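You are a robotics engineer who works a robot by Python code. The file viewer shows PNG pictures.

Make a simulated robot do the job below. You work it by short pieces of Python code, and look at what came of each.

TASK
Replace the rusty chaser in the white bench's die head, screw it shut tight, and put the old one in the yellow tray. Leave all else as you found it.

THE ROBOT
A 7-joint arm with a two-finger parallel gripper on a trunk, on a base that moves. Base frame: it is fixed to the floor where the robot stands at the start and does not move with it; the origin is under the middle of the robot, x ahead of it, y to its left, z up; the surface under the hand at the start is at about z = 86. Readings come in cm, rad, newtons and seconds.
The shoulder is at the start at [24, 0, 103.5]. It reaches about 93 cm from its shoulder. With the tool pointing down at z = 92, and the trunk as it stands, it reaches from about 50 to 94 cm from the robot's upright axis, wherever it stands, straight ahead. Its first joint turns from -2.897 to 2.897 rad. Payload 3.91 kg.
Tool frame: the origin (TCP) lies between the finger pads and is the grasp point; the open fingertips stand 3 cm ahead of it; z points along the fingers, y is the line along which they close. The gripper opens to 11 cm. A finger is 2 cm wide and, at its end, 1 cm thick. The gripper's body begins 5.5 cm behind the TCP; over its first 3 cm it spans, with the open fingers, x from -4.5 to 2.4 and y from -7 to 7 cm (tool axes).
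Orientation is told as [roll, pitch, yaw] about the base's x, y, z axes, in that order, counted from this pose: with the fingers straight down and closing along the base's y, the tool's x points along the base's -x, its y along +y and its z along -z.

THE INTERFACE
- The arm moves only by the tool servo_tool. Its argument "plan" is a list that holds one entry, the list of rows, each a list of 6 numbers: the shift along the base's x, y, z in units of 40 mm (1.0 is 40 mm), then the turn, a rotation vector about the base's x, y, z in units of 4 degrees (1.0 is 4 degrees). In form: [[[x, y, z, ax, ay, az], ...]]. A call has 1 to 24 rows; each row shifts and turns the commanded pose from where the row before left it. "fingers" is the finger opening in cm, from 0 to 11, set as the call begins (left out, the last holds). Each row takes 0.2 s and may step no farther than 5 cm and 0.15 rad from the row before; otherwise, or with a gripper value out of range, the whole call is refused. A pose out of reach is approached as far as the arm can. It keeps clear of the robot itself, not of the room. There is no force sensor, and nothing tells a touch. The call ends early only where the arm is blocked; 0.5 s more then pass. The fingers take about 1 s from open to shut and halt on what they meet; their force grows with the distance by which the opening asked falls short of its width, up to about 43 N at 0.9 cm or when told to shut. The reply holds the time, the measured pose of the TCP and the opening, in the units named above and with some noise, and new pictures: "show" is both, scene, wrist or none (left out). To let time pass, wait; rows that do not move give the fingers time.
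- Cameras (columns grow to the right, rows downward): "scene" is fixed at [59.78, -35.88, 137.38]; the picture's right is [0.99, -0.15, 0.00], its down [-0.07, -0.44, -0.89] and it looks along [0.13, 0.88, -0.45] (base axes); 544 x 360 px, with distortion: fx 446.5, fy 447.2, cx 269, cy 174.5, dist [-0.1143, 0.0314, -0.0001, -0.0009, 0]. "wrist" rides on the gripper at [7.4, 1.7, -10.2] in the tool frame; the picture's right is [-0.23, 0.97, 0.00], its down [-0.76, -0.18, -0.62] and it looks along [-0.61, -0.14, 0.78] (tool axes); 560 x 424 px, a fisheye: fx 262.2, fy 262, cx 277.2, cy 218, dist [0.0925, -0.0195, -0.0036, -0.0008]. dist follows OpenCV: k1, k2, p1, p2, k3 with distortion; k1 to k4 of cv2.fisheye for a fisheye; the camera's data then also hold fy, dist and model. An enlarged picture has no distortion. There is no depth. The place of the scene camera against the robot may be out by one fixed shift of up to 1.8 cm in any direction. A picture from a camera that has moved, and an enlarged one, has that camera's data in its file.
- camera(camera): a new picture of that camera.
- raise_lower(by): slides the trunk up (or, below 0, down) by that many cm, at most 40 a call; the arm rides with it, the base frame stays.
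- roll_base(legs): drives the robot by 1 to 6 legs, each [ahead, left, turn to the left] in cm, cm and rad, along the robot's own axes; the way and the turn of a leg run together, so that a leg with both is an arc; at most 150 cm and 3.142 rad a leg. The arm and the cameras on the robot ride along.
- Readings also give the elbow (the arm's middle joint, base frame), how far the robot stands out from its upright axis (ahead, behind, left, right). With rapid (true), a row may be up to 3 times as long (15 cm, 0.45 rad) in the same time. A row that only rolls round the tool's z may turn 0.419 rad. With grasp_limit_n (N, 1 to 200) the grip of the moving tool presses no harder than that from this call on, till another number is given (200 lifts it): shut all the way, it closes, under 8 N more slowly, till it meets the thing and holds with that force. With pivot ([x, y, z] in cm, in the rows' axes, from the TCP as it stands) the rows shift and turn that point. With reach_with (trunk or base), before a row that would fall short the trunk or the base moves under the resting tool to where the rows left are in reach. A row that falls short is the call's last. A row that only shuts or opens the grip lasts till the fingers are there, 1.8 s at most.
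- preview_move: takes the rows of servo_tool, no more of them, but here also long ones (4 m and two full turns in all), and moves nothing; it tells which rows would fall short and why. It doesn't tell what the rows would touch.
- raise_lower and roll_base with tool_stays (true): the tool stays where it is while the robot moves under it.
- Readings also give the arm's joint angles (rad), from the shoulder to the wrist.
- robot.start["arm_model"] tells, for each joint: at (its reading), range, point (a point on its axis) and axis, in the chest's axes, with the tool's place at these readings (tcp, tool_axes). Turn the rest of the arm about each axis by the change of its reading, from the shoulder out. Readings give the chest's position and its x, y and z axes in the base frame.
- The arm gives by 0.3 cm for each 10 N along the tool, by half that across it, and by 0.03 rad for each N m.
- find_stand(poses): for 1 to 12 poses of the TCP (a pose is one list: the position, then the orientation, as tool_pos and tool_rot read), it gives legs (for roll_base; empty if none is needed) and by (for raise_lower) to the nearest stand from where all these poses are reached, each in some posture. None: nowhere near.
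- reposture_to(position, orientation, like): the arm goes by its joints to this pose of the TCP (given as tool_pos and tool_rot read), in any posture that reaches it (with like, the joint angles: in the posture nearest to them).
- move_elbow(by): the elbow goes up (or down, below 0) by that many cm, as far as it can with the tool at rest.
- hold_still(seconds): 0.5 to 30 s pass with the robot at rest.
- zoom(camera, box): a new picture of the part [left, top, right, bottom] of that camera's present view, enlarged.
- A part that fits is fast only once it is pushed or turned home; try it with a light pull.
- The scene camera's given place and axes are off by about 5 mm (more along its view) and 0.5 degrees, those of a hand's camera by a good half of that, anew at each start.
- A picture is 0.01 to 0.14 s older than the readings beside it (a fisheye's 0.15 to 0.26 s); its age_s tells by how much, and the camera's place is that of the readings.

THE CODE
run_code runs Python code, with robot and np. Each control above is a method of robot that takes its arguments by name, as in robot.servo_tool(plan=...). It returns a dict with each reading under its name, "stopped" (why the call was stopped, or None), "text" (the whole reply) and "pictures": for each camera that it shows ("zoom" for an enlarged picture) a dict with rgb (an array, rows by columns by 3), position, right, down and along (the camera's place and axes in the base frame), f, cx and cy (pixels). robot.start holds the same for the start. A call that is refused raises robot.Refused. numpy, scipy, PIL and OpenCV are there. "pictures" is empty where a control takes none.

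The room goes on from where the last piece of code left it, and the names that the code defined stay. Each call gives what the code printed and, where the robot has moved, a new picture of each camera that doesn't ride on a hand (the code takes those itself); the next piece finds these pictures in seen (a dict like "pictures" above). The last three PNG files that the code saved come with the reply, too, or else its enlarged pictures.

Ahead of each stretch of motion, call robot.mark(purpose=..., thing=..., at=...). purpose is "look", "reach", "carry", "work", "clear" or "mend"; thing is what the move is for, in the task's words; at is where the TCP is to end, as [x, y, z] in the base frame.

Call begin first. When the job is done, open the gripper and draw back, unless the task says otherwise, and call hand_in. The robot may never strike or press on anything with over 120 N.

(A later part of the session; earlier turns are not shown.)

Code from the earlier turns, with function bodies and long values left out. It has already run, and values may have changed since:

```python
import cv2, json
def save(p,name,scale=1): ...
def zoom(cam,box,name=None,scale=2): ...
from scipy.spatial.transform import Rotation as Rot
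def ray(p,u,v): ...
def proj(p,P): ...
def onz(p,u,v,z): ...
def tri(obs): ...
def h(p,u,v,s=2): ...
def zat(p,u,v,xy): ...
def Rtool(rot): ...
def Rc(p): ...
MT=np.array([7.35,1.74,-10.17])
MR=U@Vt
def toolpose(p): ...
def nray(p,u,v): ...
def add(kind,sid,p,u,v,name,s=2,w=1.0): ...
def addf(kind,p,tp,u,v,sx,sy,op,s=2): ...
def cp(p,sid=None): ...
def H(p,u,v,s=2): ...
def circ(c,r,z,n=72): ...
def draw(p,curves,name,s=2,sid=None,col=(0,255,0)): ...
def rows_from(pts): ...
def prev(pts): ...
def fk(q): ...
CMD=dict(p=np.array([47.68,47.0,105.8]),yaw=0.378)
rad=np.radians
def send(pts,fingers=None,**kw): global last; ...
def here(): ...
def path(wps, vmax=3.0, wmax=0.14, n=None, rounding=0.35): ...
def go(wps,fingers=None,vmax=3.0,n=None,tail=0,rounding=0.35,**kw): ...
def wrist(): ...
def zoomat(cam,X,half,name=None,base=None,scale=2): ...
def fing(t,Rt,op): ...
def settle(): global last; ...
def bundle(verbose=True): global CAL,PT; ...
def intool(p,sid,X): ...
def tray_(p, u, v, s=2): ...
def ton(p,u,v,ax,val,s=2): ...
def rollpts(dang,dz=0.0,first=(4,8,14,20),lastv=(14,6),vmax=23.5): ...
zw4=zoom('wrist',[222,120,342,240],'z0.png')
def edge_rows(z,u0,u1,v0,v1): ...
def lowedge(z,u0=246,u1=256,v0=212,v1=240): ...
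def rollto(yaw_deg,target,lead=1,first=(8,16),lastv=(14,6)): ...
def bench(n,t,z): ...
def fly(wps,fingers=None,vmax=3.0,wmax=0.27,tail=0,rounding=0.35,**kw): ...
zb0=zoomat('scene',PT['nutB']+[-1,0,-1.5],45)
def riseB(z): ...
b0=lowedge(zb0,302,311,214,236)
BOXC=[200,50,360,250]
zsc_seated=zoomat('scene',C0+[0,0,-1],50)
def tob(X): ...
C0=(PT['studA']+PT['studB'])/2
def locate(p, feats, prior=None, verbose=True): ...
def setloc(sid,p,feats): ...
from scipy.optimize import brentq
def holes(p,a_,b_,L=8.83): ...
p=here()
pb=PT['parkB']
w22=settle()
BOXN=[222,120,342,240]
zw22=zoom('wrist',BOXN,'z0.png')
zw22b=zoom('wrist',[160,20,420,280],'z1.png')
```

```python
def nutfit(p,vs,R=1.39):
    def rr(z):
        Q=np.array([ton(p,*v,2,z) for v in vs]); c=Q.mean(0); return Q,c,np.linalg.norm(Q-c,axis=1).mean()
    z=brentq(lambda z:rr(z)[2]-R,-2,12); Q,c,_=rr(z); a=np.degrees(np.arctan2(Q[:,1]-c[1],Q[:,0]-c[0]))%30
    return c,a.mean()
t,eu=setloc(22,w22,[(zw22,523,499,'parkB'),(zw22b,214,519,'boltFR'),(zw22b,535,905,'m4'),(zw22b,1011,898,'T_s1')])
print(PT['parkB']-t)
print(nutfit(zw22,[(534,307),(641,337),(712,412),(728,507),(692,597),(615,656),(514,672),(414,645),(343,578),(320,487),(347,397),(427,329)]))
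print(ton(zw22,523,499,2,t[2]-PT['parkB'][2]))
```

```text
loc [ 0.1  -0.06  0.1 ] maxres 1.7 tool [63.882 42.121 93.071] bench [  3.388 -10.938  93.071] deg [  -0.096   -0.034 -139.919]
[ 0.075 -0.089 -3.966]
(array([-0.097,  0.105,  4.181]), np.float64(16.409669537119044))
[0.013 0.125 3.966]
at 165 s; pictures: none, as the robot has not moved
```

```python
P22=CMD['p']+[0.05,-0.09,-2.3]
go([(*P22,rad(220))],n=4)
send([here()]*2,fingers=0)
zw23=zoom('wrist',BOXN,'z1.png')
sb=PT['studB']
robot.mark(purpose='carry',thing='far thumb nut',at=[float(sb[0]),float(sb[1]),97.0])
p=here(); HB=np.array([sb[0]-0.05,sb[1]+0.02,98.5])
go([(p[0],p[1],100.0,rad(255)),(HB[0],HB[1],100.6,rad(300)),(*HB,rad(310))],vmax=2.2,rounding=0.42)
w24=settle(); zw24=zoom('wrist',BOXN,'z0.png'); zw24b=zoom('wrist',[140,20,400,280],'z1.png'); zs24=zoomat('scene',sb+[0,0,1.0],24,'z2.png')
```

```text
t 166.7 pos [63.99, 41.89, 90.92] err [-0.017 -0.051  0.12 ] rot [-0.002, -0.001, -2.442] yawerr 0.001 w 4.24 q [-0.74, 1.855, 1.559, 1.925, 1.299, 1.487, -1.494] stopped None
t 167.6 pos [63.98, 41.87, 90.95] err [-0.027 -0.071  0.15 ] rot [-0.002, -0.001, -2.442] yawerr 0.001 w 2.65 q [-0.74, 1.855, 1.557, 1.925, 1.297, 1.487, -1.494] stopped None
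t 170.9 pos [60.72, 49.26, 98.61] err [-0.042 -0.063  0.11 ] rot [0.001, 0.0, -0.873] yawerr -0.000 w 2.65 q [-0.965, 1.986, 1.44, 1.916, 1.14, 1.546, -2.862] stopped None
rest: pos [60.72, 49.3, 98.65] err [-0.042 -0.023  0.15 ] rot [0.001, 0.0, -0.875] w 2.65
at 171 s; pictures: scene, z0.png, z1.png, z2.png
```

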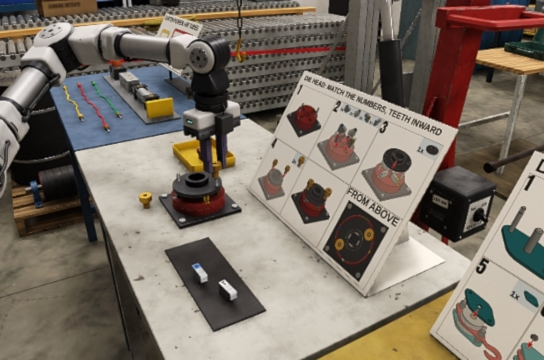

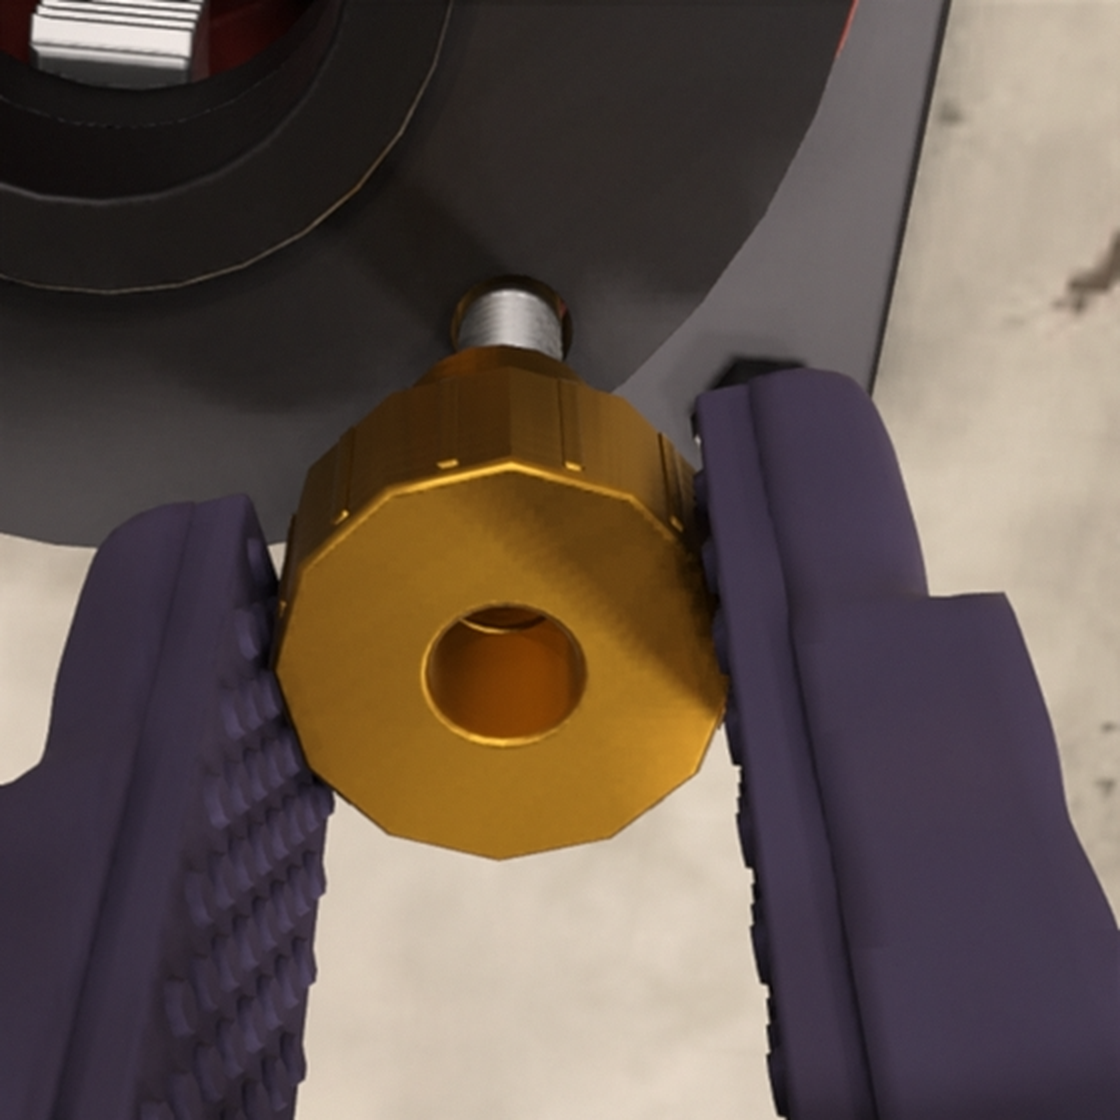

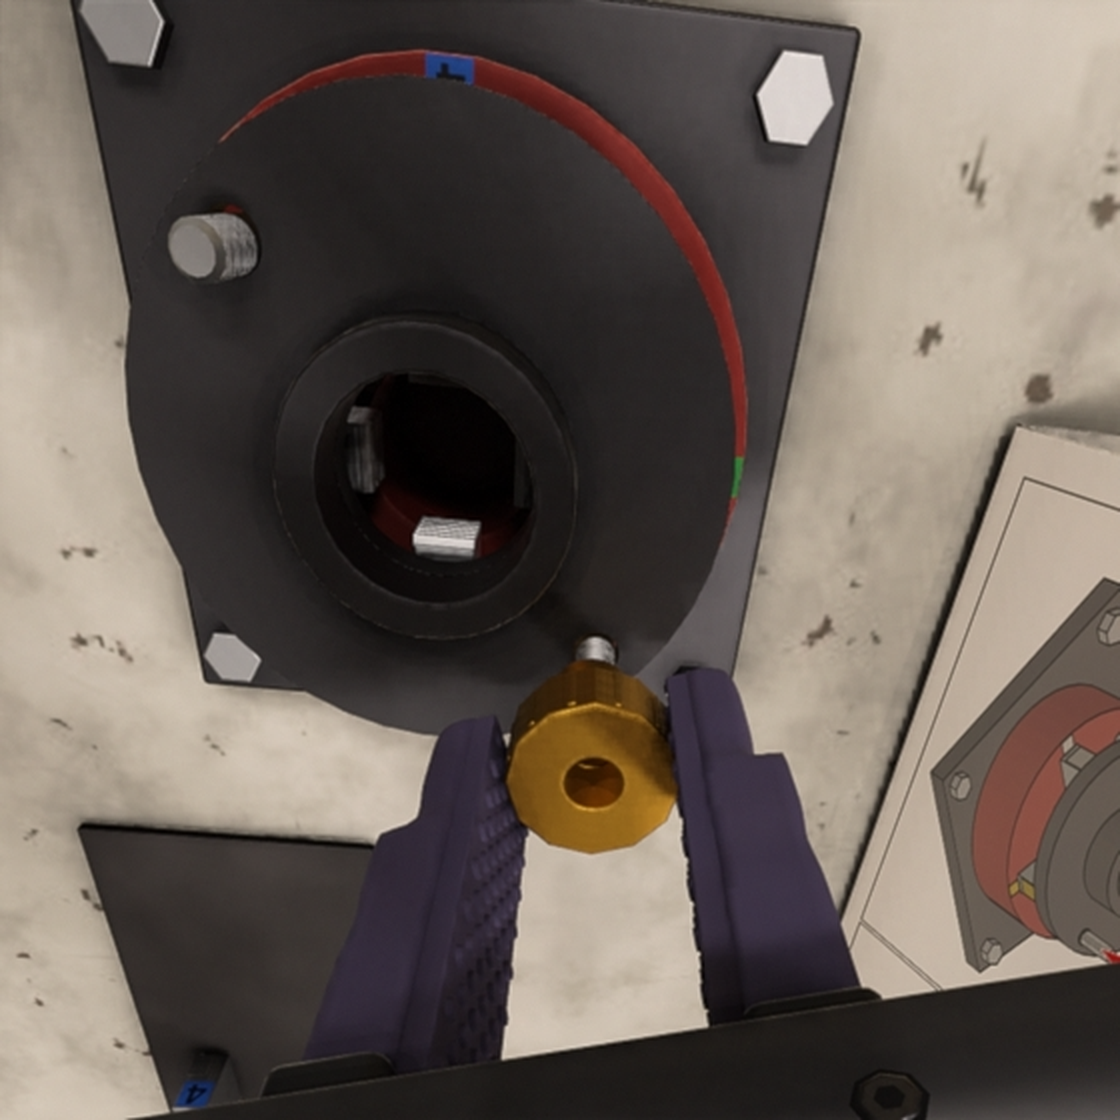

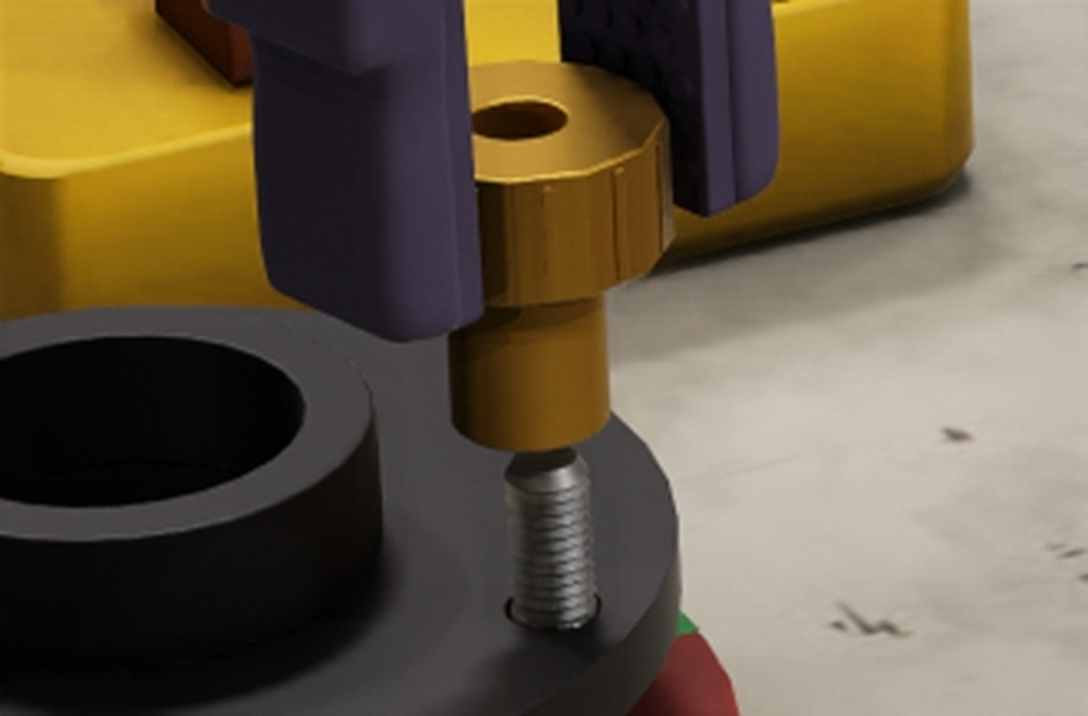

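```python
t,eu=setloc(24,w24,[(zw24b,192,247,'studA'),(zw24b,794,97,'boltFL'),(zw24b,233,657,'boltNR'),(zw24b,79,827,'m4')])
q=cp(zw24,24); qs=cp(zs24)
top,e=tri([h(q,504,674),h(qs,517,118)]); print('nut top',top,e,'stud',PT['studB'],PT['studB']-top)
bot=top-[0,0,3.0]
cur=[circ(top,1.38,top[2]),circ(top,0.75,top[2]-3.0),circ(PT['studB'],0.4,93.3),circ(PT['studB'],0.4,91.85),circ(PT['studB'],0.3,93.42)]
draw(zs24,cur,'z2.png'); draw(zw24,cur,'z0.png',sid=24)
```

```text
loc [-0.53 -0.37  0.07] maxres 152.3 tool [61.426 50.217 98.417] bench [ 4.034 -2.502 98.417] deg [  3.156  -0.787 -41.455]
nut top [61.086 50.299 96.598] [0.39, 0.39] stud [60.812 49.303 93.419] [-0.273 -0.996 -3.179]
at 171 s; pictures: z2.png, z0.png
```

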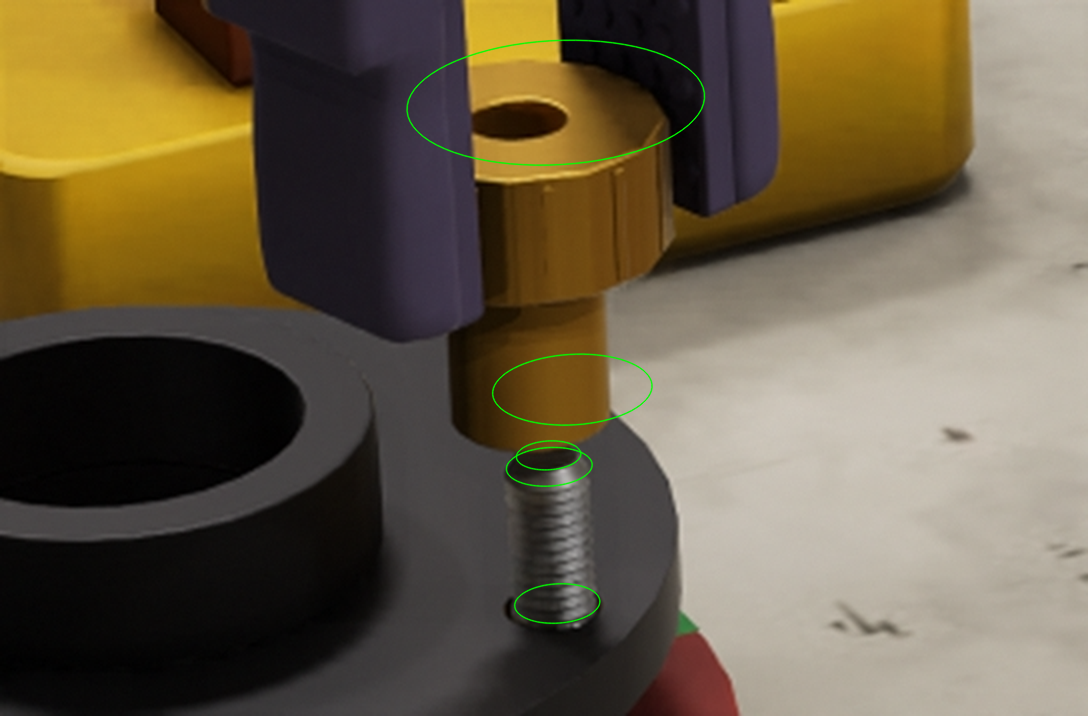

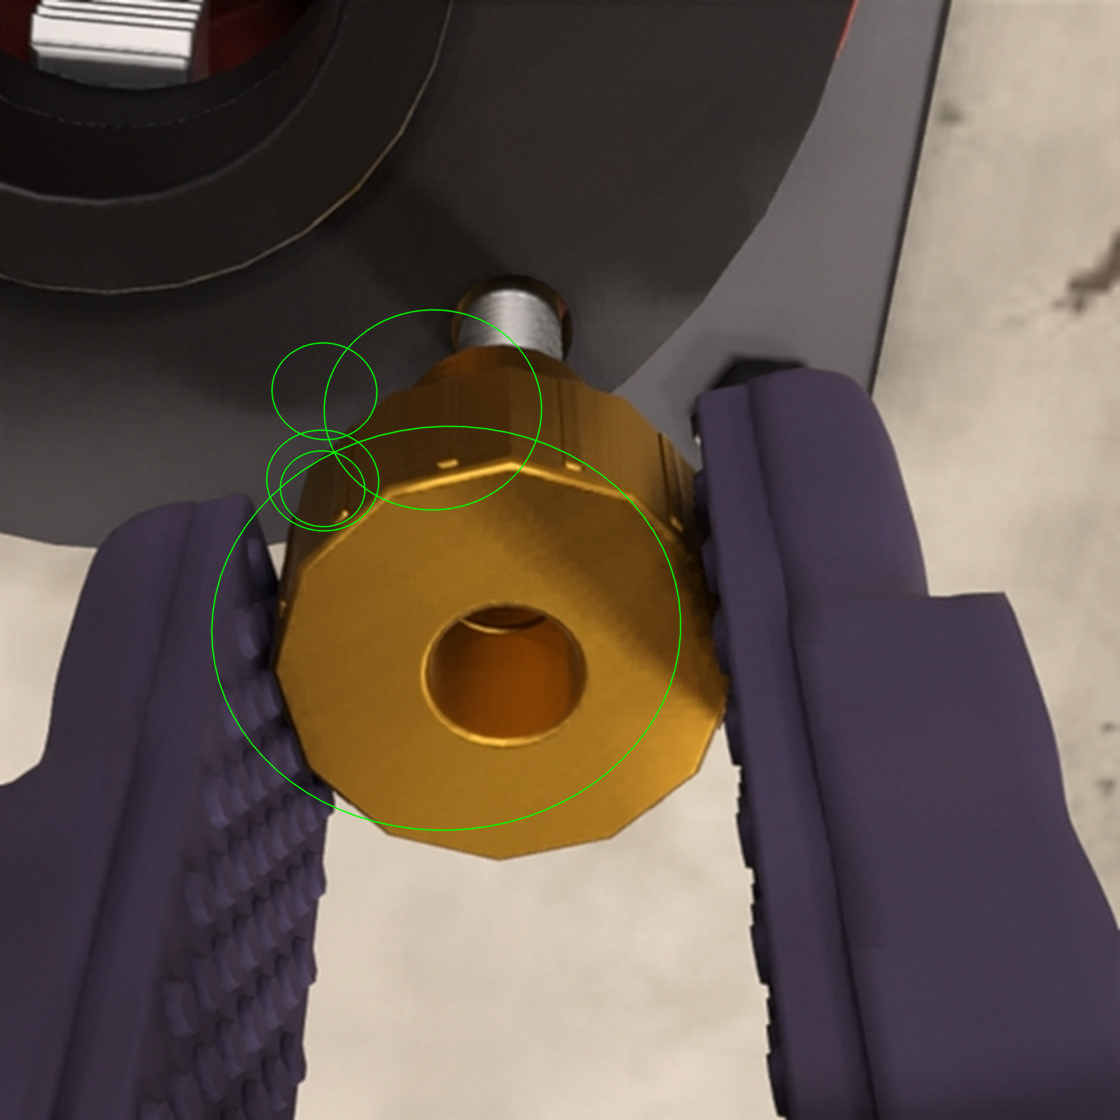

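```python
t,eu=setloc(24,w24,[(zw24b,192,247,'studA'),(zw24b,794,97,'boltFL'),(zw24b,233,657,'boltNR'),(zw24b,79,827,'m3')])
q=cp(zw24,24); qs=cp(zs24)
top,e=tri([h(q,504,674),h(qs,517,118)]); print('nut top',top,e,'stud',PT['studB'],PT['studB']-top)
cur=[circ(top,1.38,top[2]),circ(top,0.75,top[2]-3.0),circ(PT['studB'],0.4,93.3),circ(PT['studB'],0.4,91.85),circ(PT['studB'],0.3,93.42)]
draw(zs24,cur,'z2.png'); draw(zw24,cur,'z0.png',sid=24)
```

```text
loc [0.15 0.02 0.08] maxres 1.0 tool [60.73  49.357 98.619] bench [ 3.074 -3.051 98.619] deg [  0.132   0.051 -50.121]
nut top [60.708 49.414 96.861] [0.0, 0.0] stud [60.812 49.303 93.419] [ 0.105 -0.111 -3.442]
at 171 s; pictures: z2.png, z0.png
```

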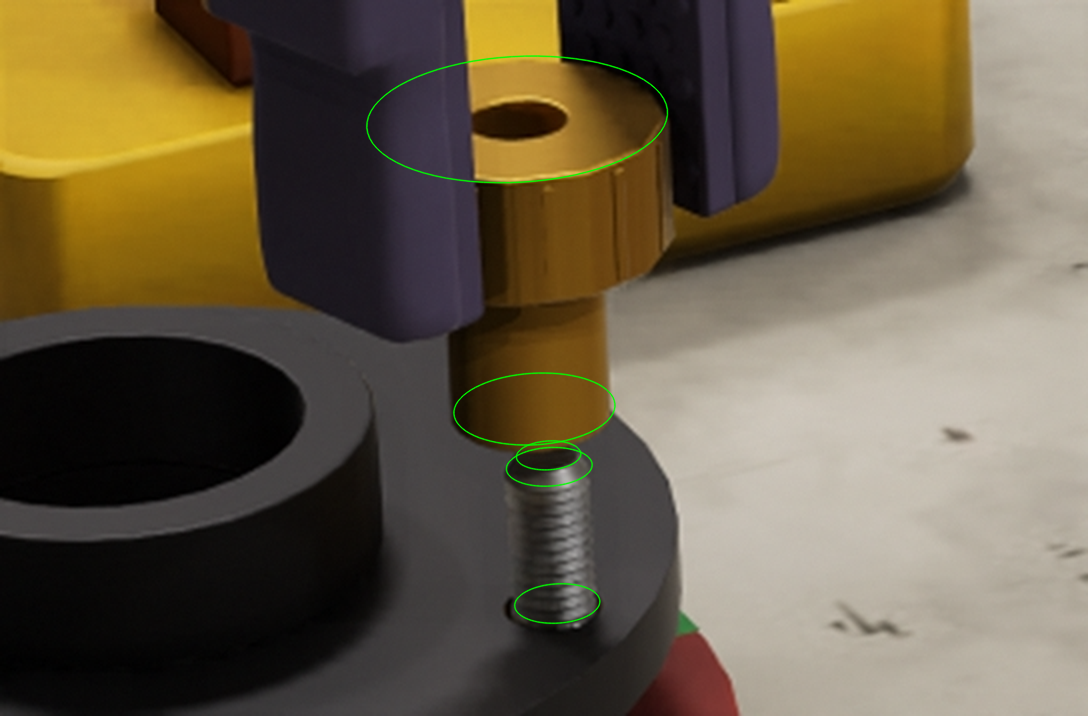

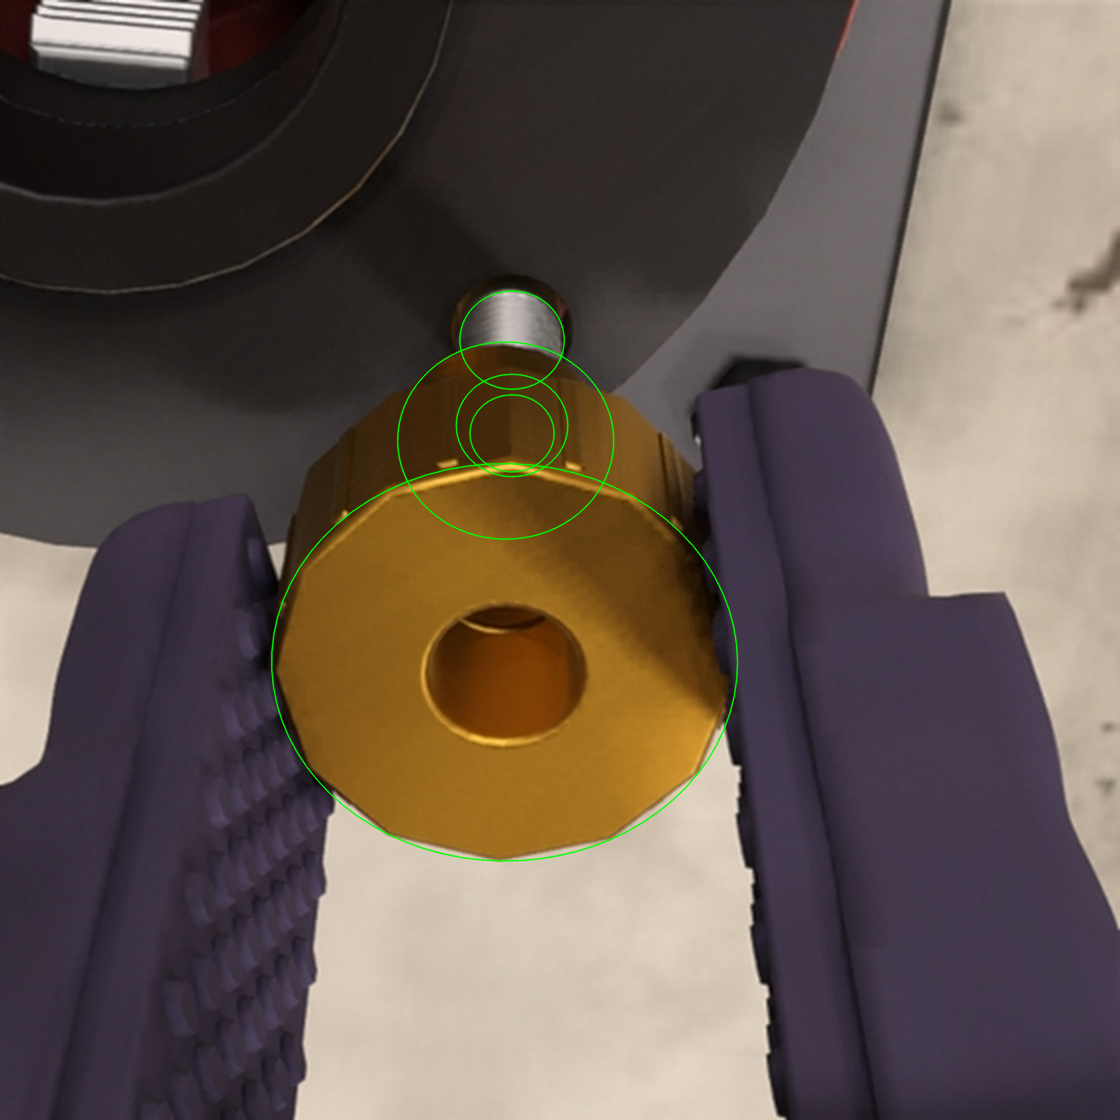

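```python
p=here(); p[:3]+=[0.11,-0.09,0]
send([p+[0,0,-z,0] for z in (0.1,0.3,0.6,0.95,1.3,1.55,1.68)])
zs25=zoomat('scene',PT['nutB']+[-1,0,-1.5],45,'z1.png'); zw25=zoom('wrist',BOXN,'z0.png')
print({k:zs25[k] for k in ('cx','cy','f')},{k:zb0[k] for k in ('cx','cy','f')})
def rise(z,z0,v0,N,u):
    # nut's lower edge against its height when tight (picture z0, row v0)
    du=z['cx']-z0['cx']; dv=z['cy']-z0['cy']; pa=proj(cp(z),[N,N+[0,0,-1]])
    u=int(round(u+du)); return (v0+dv-lowedge(z,u-4,u+5,int(v0+dv-32),int(v0+dv+9)))/(pa[1,1]-pa[0,1])
print(rise(zs25,zb0,b0,PT['nutB'],306))
```

```text
t 172.9 pos [60.88, 49.26, 97.09] err [0.008 0.027 0.27 ] rot [0.001, 0.002, -0.875] yawerr -0.002 w 2.64 q [-0.955, 1.96, 1.461, 1.927, 1.169, 1.536, -2.875] stopped None
{'cx': 622.0, 'cy': 154.9, 'f': 2679.9} {'cx': 622.0, 'cy': 154.9, 'f': 2679.9}
0.4911663802329301
at 173 s; pictures: scene, z1.png, z0.png
```

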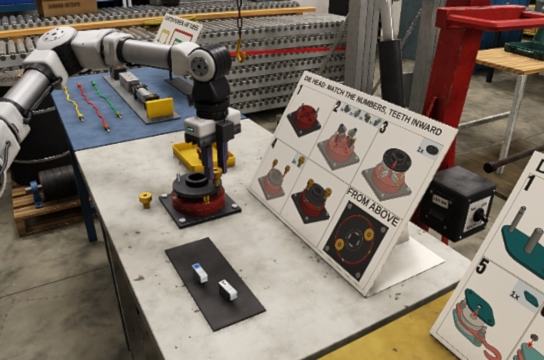

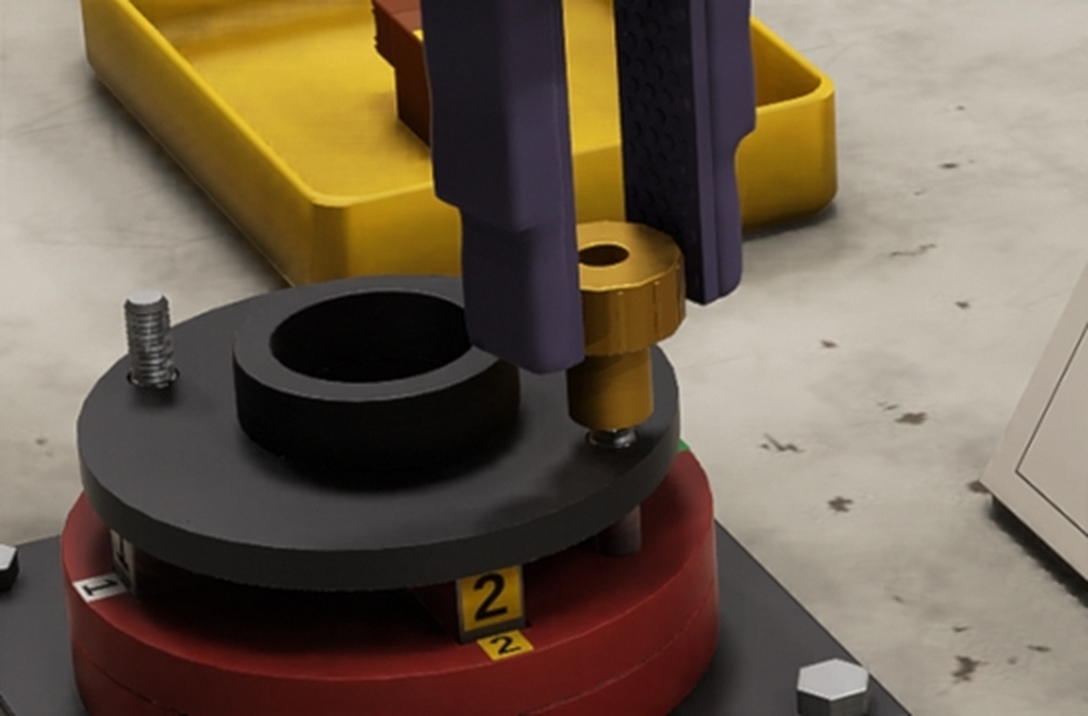

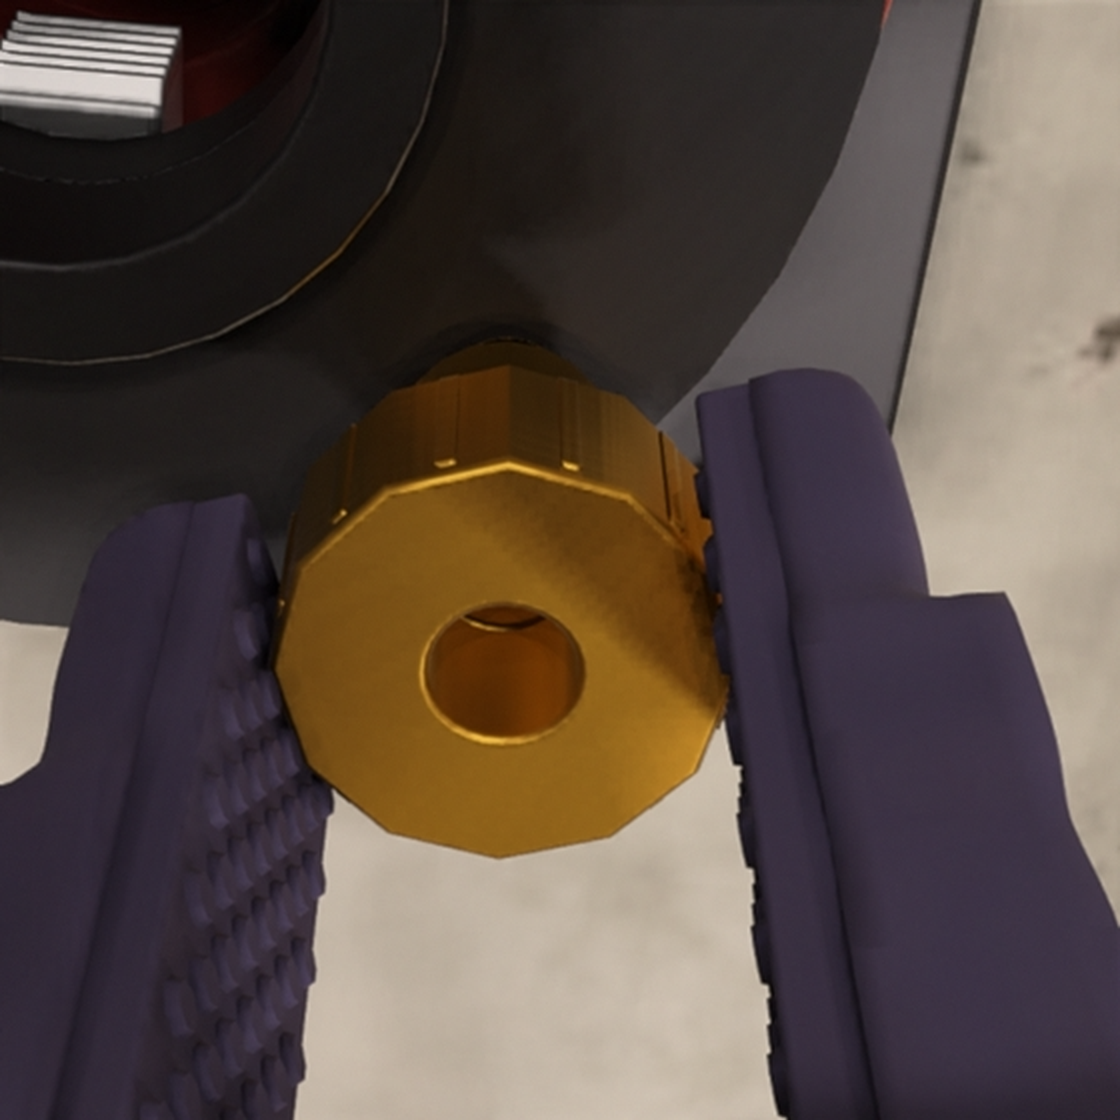

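```python
TB=CMD['p'].copy()+[-0.05,0.04,0]; TB[2]=96.5   # commanded hand height for a tight nut
robot.mark(purpose='work',thing='far thumb nut (screw down)',at=[float(v) for v in TB])
send(rollto(-20,[TB[0],TB[1],96.62],lead=0,first=(4,8,14,20))); totB=330
zs25=zoomat('scene',PT['nutB']+[-1,0,-1.5],45,'z1.png'); zw25=zoom('wrist',BOXN,'z0.png')
print(rise(zs25,zb0,b0,PT['nutB'],306))
```

```text
t 176.9 pos [60.8, 49.16, 97.1] err [-0.022 -0.113  0.48 ] rot [0.002, 0.004, -0.348] yawerr 0.001 w 2.64 q [-0.911, 1.742, 1.316, 1.923, 1.318, 1.749, 2.812] stopped None
0.3615909340893823
at 177 s; pictures: scene, z1.png, z0.png
```

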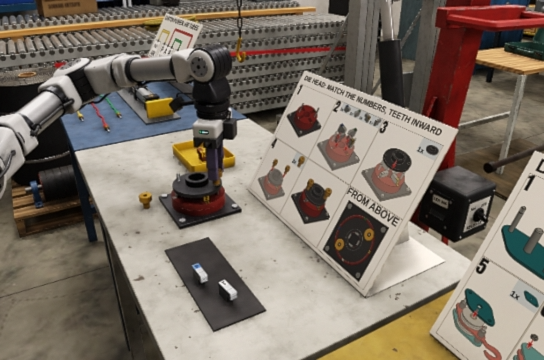

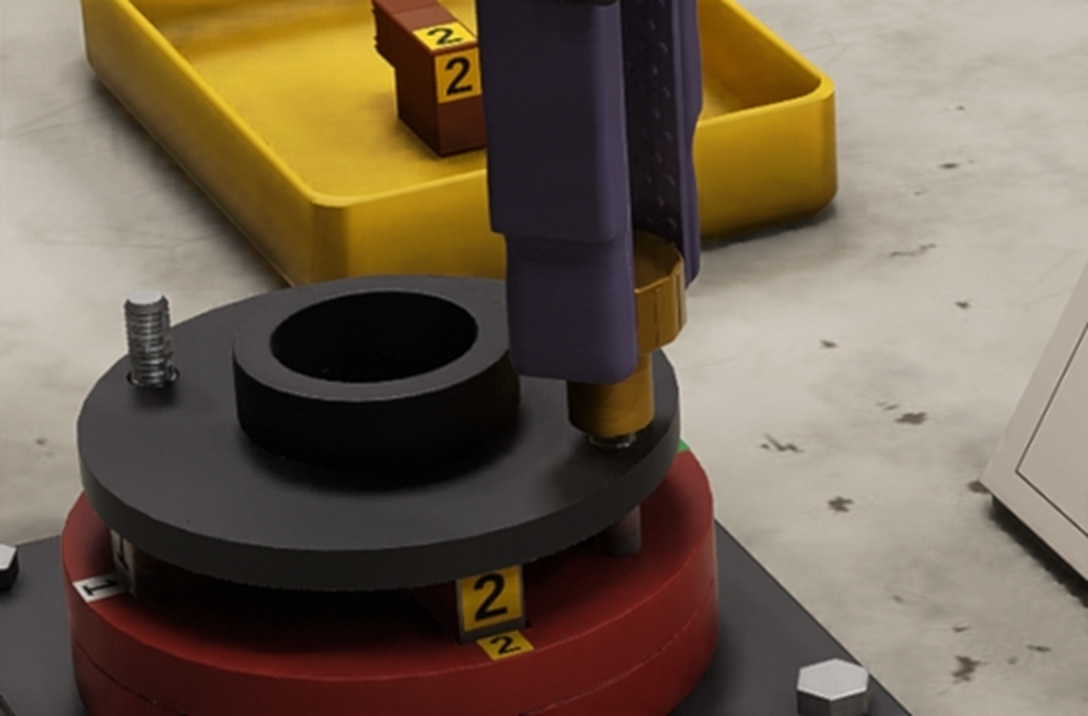

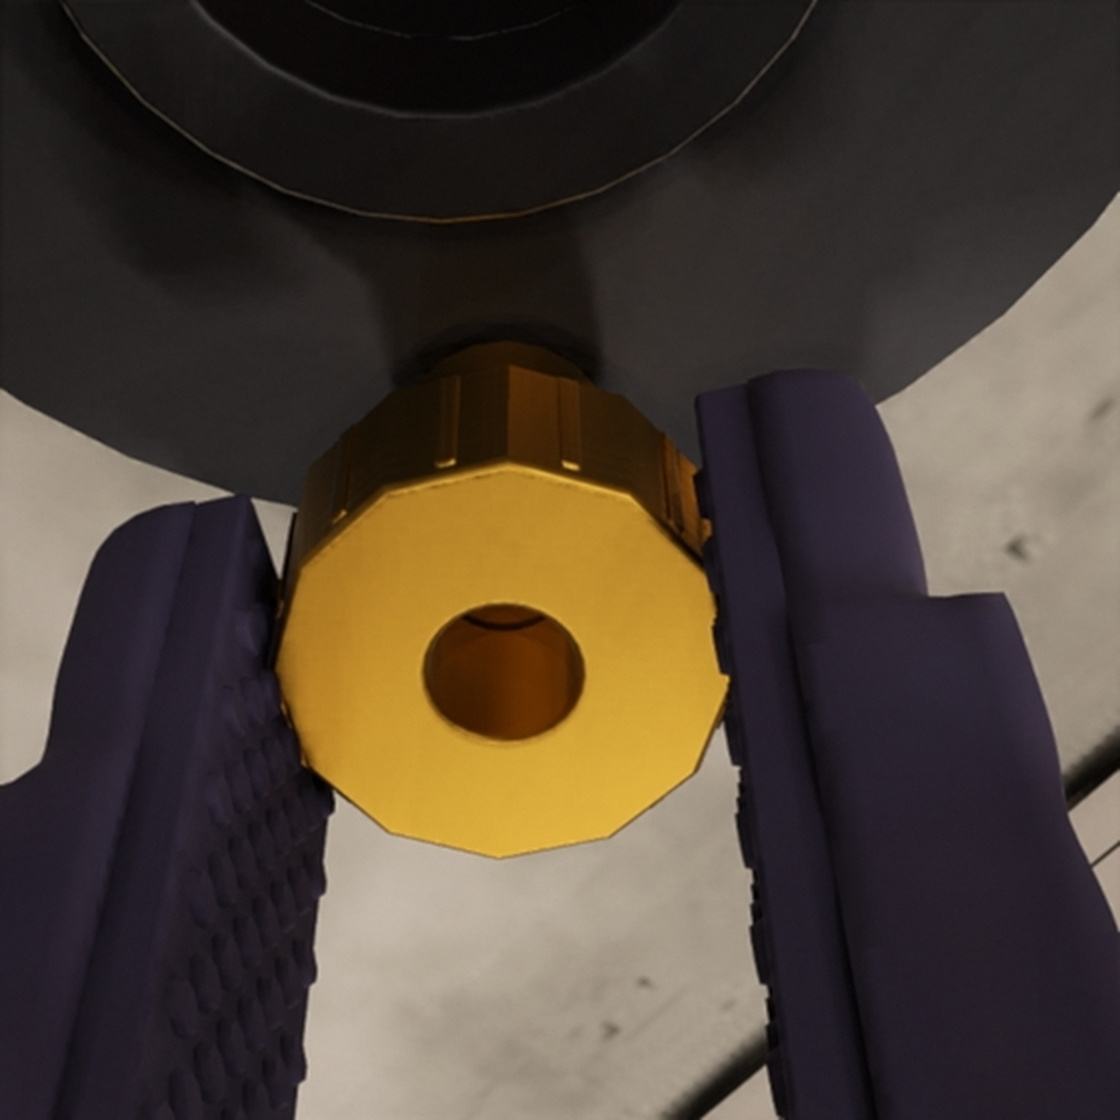

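```python
def down_stroke(T,h0,y_from,y_to):
    r=send(rollto(y_from,T+[0,0,h0]),fingers=3.9)
    if r['stopped']: return r
    return send(rollto(y_to,T+[0,0,h0-(y_from-y_to)/360*0.125-0.03],first=(6,14,20)),fingers=0)
TB[2]=96.45
for yt in (-20,-20,10):
    h0=0.49-totB/360*0.125
    r=down_stroke(TB,h0,310,yt); totB+=310-yt
    zs25=zoomat('scene',PT['nutB']+[-1,0,-1.5],45,'z1.png'); rb=rise(zs25,zb0,b0,PT['nutB'],306); print('turned',totB,'rise',rb,'expected',0.49-totB/360*0.125)
    if r['stopped'] or abs(rb-(0.49-totB/360*0.125))>0.08: break
zw25=zoom('wrist',BOXN,'z0.png')
```

```text
t 181.3 pos [60.85, 49.15, 96.98] err [ 0.028 -0.123  0.155] rot [-0.001, 0.0, -0.871] yawerr 0.002 w 3.92 q [-0.953, 1.939, 1.454, 1.929, 1.185, 1.546, -2.882] stopped None
t 185.8 pos [60.8, 49.24, 96.75] err [-0.022 -0.033  0.069] rot [-0.001, -0.001, -0.356] yawerr -0.007 w 2.61 q [-0.911, 1.719, 1.306, 1.929, 1.333, 1.759, 2.815] stopped None
turned 660 rise 0.15185854439550606 expected 0.26083333333333336
at 186 s; pictures: scene, z1.png, z0.png
```

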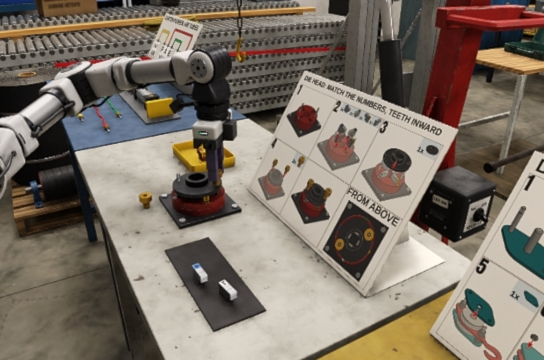

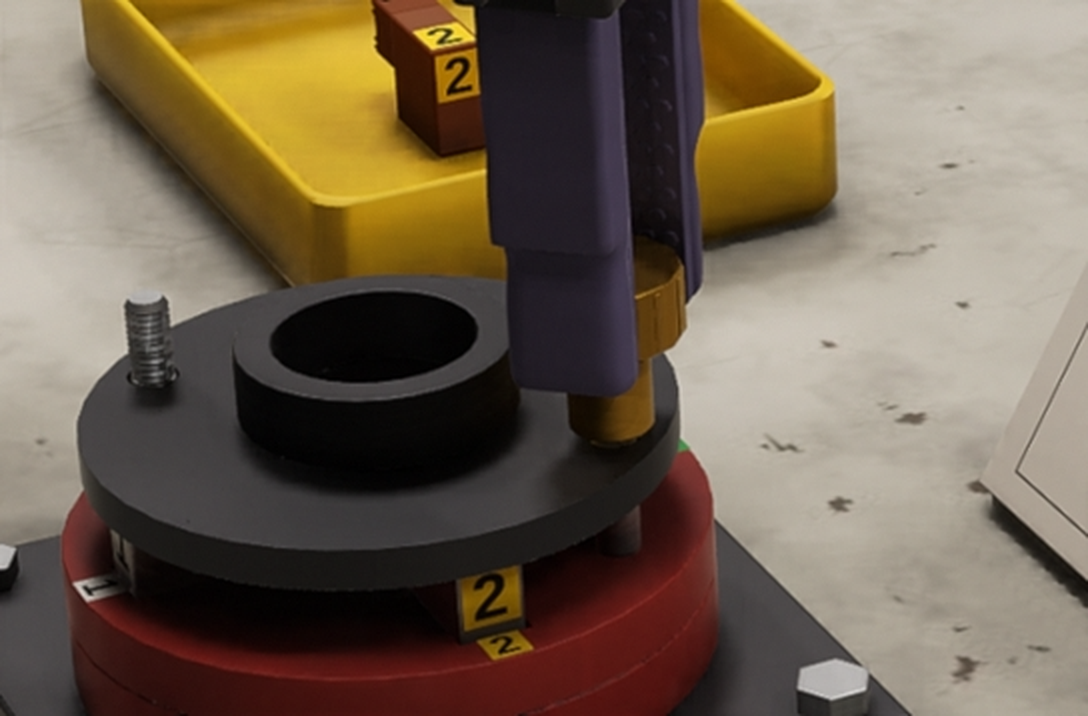

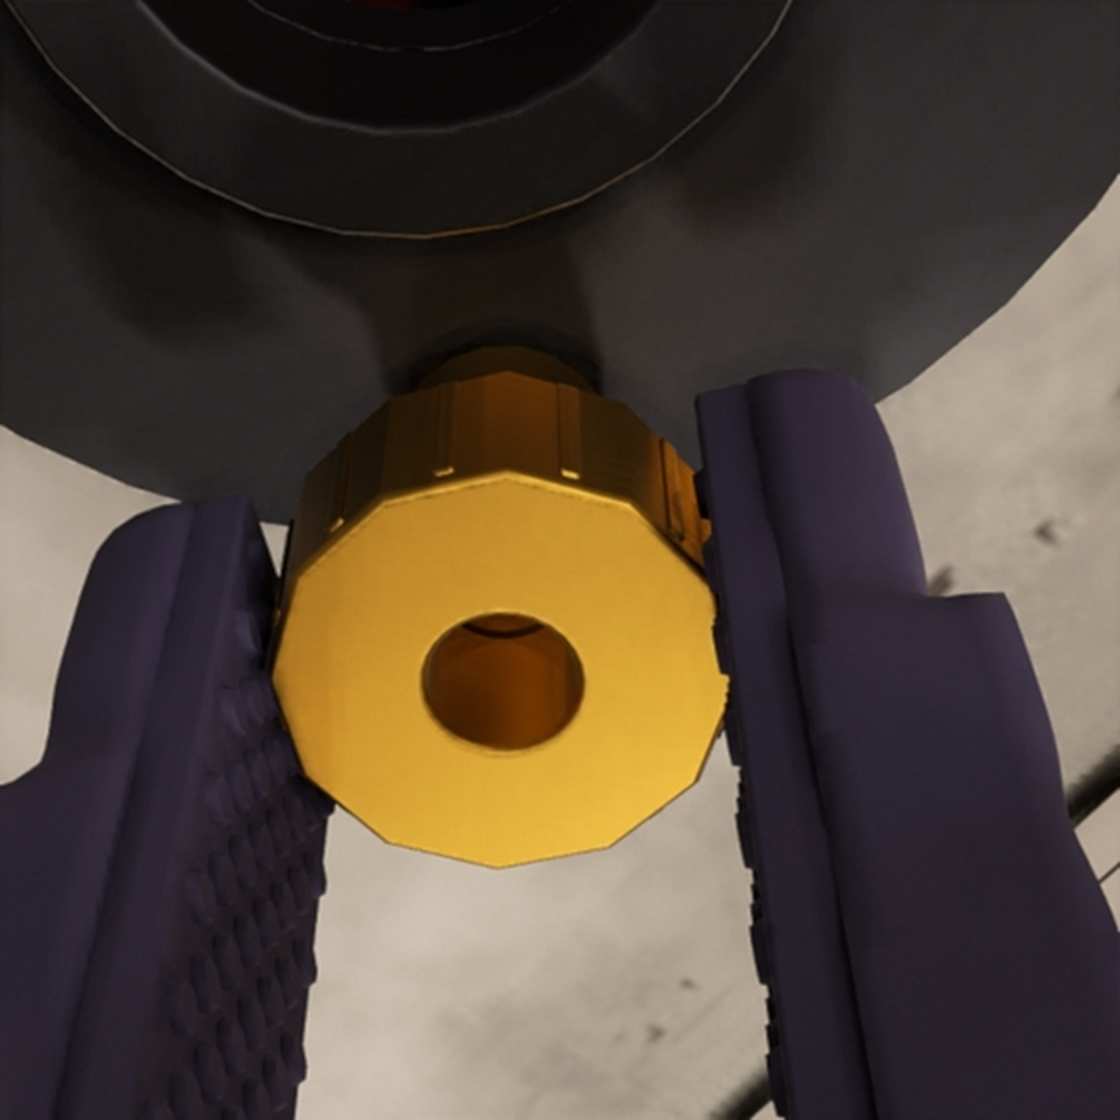

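```python
def rise2(z,z0,N,cols,vr):
    du=int(round(z['cx']-z0['cx'])); dv=z['cy']-z0['cy']; pa=proj(cp(z),[N,N+[0,0,-1]]); out=[]
    for u in cols:
        v0=lowedge(z0,u-2,u+3,vr[0],vr[1]); out.append((v0+dv-lowedge(z,u+du-2,u+du+3,int(v0+dv-18),int(v0+dv+7)))/(pa[1,1]-pa[0,1]))
    return np.round(out,3)
RB=lambda z: rise2(z,zb0,PT['nutB'],(290,294,318,322),(213,236))
print(RB(zs25))
for yt in (-20,10):
    h0=0.49-totB/360*0.125
    r=down_stroke(TB,h0,310,yt); totB+=310-yt
    zs25=zoomat('scene',PT['nutB']+[-1,0,-1.5],45,'z1.png'); rb=RB(zs25); print('turned',totB,'rise',rb,'expected',0.49-totB/360*0.125)
    if r['stopped'] or abs(np.median(rb)-(0.49-totB/360*0.125))>0.09: break
zw25=zoom('wrist',BOXN,'z0.png')
```

```text
[ 0.119 -0.027  0.252  0.266]
t 190.0 pos [60.79, 49.21, 96.74] err [-0.032 -0.063  0.029] rot [0.002, -0.001, -0.868] yawerr 0.005 w 3.92 q [-0.96, 1.972, 1.471, 1.934, 1.162, 1.515, -2.876] stopped None
t 194.4 pos [60.71, 49.21, 96.63] err [-0.112 -0.063  0.064] rot [0.002, -0.004, -0.355] yawerr -0.006 w 2.61 q [-0.906, 1.691, 1.295, 1.936, 1.358, 1.778, 2.805] stopped None
turned 990 rise [ 0.034 -0.033  0.141  0.152] expected 0.14625
t 198.8 pos [60.87, 49.19, 96.61] err [ 0.048 -0.083  0.014] rot [0.003, -0.002, -0.873] yawerr -0.000 w 3.91 q [-0.956, 1.955, 1.468, 1.932, 1.178, 1.525, -2.878] stopped None
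t 203.1 pos [60.72, 49.2, 96.48] err [-0.102 -0.073  0.018] rot [0.0, -0.002, 0.167] yawerr -0.008 w 2.61 q [-0.922, 1.749, 1.342, 1.937, 1.321, 1.714, 2.299] stopped None
Traceback (most recent call last):
  File "code72", line 12, in <module>
    zs25=zoomat('scene',PT['nutB']+[-1,0,-1.5],45,'z1.png'); rb=RB(zs25); print('turned',totB,'rise',rb,'expected',0.49-totB/360*0.125)
                                                                ~~^^^^^^
  File "code72", line 7, in <lambda>
    RB=lambda z: rise2(z,zb0,PT['nutB'],(290,294,318,322),(213,236))
                 ~~~~~^^^^^^^^^^^^^^^^^^^^^^^^^^^^^^^^^^^^^^^^^^^^^^
  File "code72", line 5, in rise2
    v0=lowedge(z0,u-2,u+3,vr[0],vr[1]); out.append((v0+dv-lowedge(z,u+du-2,u+du+3,int(v0+dv-18),int(v0+dv+7)))/(pa[1,1]-pa[0,1]))
                                                          ~~~~~~~^^^^^^^^^^^^^^^^^^^^^^^^^^^^^^^^^^^^^^^^^^^^
  File "code23", line 6, in lowedge
    i=np.where(br>m)[0].max(); return v0+i+(br[i]-m)/(br[i]-br[i+1])
                                                            ~~^^^^^
IndexError: index 25 is out of bounds for axis 0 with size 25
at 203 s; pictures: scene, z1.png
```

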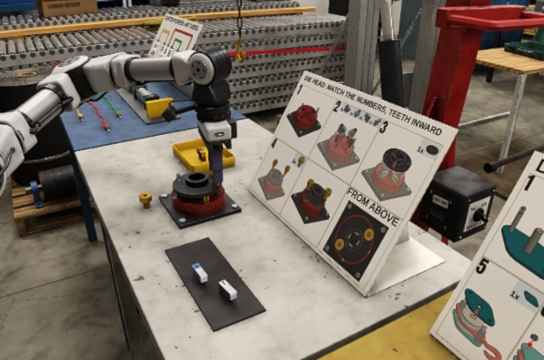

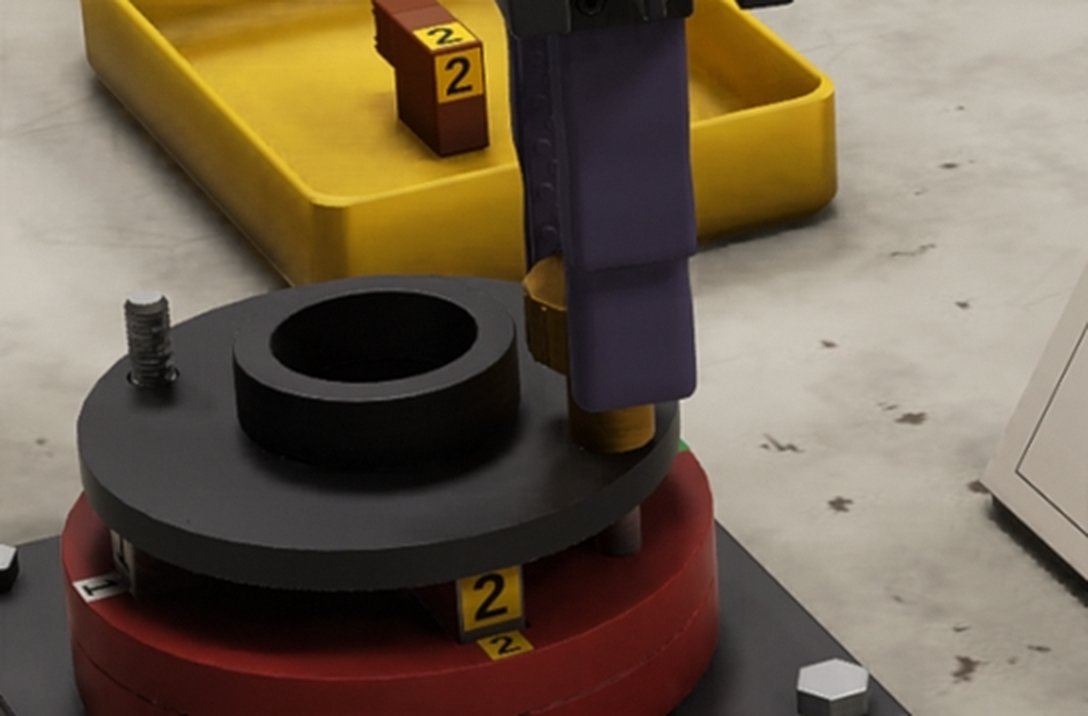

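```python
def yerr(r): return (r['tool_rot'][2]-CMD['yaw']+np.pi)%(2*np.pi)-np.pi
def nutangle(z):
    # angle of the 12-gon's vertices in the tool frame (deg mod 30), from the outline of its top face
    im=cv2.GaussianBlur(z['rgb'].astype(np.float32),(0,0),0.8); g=im[...,0]-im[...,2]
    best=[]
    cw=CAL['cw']; Rw=MR@Rot.from_rotvec(cw[3:]).as_matrix(); o=MT+MR@cw[:3]
    def pr(Q):
        c=(Q-o)@Rw; return c[:,0]/c[:,2]*z['f']+z['cx'],c[:,1]/c[:,2]*z['f']+z['cy']
    from scipy.ndimage import map_coordinates
    an=np.radians(np.arange(125,236,1.0)); rr=np.arange(1.1,1.65,0.004); E=[]
    for a_ in an:
        Q=np.stack([rr*np.cos(a_),rr*np.sin(a_),np.full(len(rr),1.68)],1); u,v=pr(Q); s=map_coordinates(g,[v,u],order=1); d=-np.gradient(s); i=np.argmax(d); E.append(rr[i])
    E=np.array(E); A_=np.stack([np.ones_like(an),np.cos(an),np.sin(an),np.cos(12*an),np.sin(12*an)],1); k=np.linalg.lstsq(A_,E,rcond=None)[0]
    return round(float(np.degrees(np.arctan2(k[4],k[3]))/12%30),1), round(float(np.hypot(k[3],k[4])),3)
print('ref',nutangle(zw25),nutangle(zw24),nutangle(zw4))
robot.mark(purpose='work',thing='far thumb nut (tighten)',at=[float(v) for v in TB])
r=send(rollto(280,TB+[0,0,0.04]),fingers=3.9)
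r=send(rollto(190,TB+[0,0,0.0],first=(6,14,18),lastv=(12,6)),fingers=0); totB+=90
zw26=zoom('wrist',BOXN,'z0.png'); print(totB,nutangle(zw26))
for k in range(8):
    if yerr(r)>0.012 or r['gripper_width']>2.7 or r['stopped']: break
    p=here(); r=send([p+[0,0,0,-rad(a_)] for a_ in (5,11,15)]); totB+=15
    zw26=zoom('wrist',BOXN,'z0.png'); na=nutangle(zw26); print(totB,na)
    if abs(na[0]-15.5)>3: break
zs26=zoomat('scene',PT['nutB']+[-1,0,-1.5],45,'z1.png')
```

```text
ref (14.7, 0.019) (13.8, 0.016) (15.3, 0.018)
t 206.9 pos [60.79, 49.21, 96.48] err [-0.032 -0.063 -0.01 ] rot [0.003, -0.001, -1.394] yawerr 0.002 w 3.93 q [-0.949, 1.894, 1.429, 1.936, 1.218, 1.58, -2.379] stopped None
t 209.4 pos [60.58, 49.33, 96.46] err [-0.242  0.057  0.01 ] rot [0.003, -0.005, -2.973] yawerr -0.006 w 2.62 q [-0.929, 1.787, 1.36, 1.932, 1.286, 1.689, -0.834] stopped None
1380 (15.9, 0.019)
t 210.2 pos [60.58, 49.34, 96.46] err [-0.242  0.067  0.01 ] rot [0.001, -0.005, 3.053] yawerr -0.001 w 2.62 q [-0.923, 1.765, 1.346, 1.932, 1.304, 1.71, -0.581] stopped None
1395 (15.9, 0.019)
t 211.1 pos [60.58, 49.35, 96.45] err [-0.242  0.077  0.   ] rot [0.002, -0.002, 2.792] yawerr -0.001 w 2.62 q [-0.92, 1.745, 1.332, 1.934, 1.318, 1.731, -0.328] stopped None
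1410 (15.7, 0.019)
t 212.2 pos [60.59, 49.36, 96.45] err [-0.232  0.087  0.   ] rot [-0.001, -0.004, 2.522] yawerr -0.009 w 2.62 q [-0.925, 1.766, 1.353, 1.934, 1.306, 1.705, -0.051] stopped None
1425 (15.9, 0.018)
t 213.1 pos [60.61, 49.37, 96.44] err [-0.212  0.097 -0.01 ] rot [0.002, -0.005, 2.267] yawerr -0.002 w 2.62 q [-0.918, 1.747, 1.339, 1.934, 1.321, 1.728, 0.199] stopped None
1440 (15.6, 0.019)
t 214.1 pos [60.62, 49.37, 96.44] err [-0.202  0.097 -0.01 ] rot [0.004, -0.006, 2.004] yawerr -0.003 w 2.62 q [-0.925, 1.785, 1.361, 1.932, 1.295, 1.695, 0.473] stopped None
1455 (15.4, 0.019)
t 215.0 pos [60.63, 49.38, 96.43] err [-0.192  0.107 -0.02 ] rot [0.002, -0.002, 1.744] yawerr -0.001 w 2.62 q [-0.922, 1.761, 1.346, 1.934, 1.311, 1.714, 0.723] stopped None
1470 (15.0, 0.018)
t 215.9 pos [60.8, 49.29, 96.36] err [-0.022  0.017 -0.09 ] rot [0.003, -0.003, 1.484] yawerr 0.000 w 2.62 q [-0.916, 1.74, 1.33, 1.934, 1.326, 1.735, 0.977] stopped None
1485 (15.2, 0.018)
t 216.8 pos [60.81, 49.27, 96.35] err [-0.012 -0.003 -0.1  ] rot [0.006, -0.005, 1.226] yawerr 0.004 w 2.62 q [-0.922, 1.765, 1.351, 1.936, 1.312, 1.709, 1.241] stopped None
1500 (14.6, 0.019)
at 217 s; pictures: scene, z0.png, z1.png
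```

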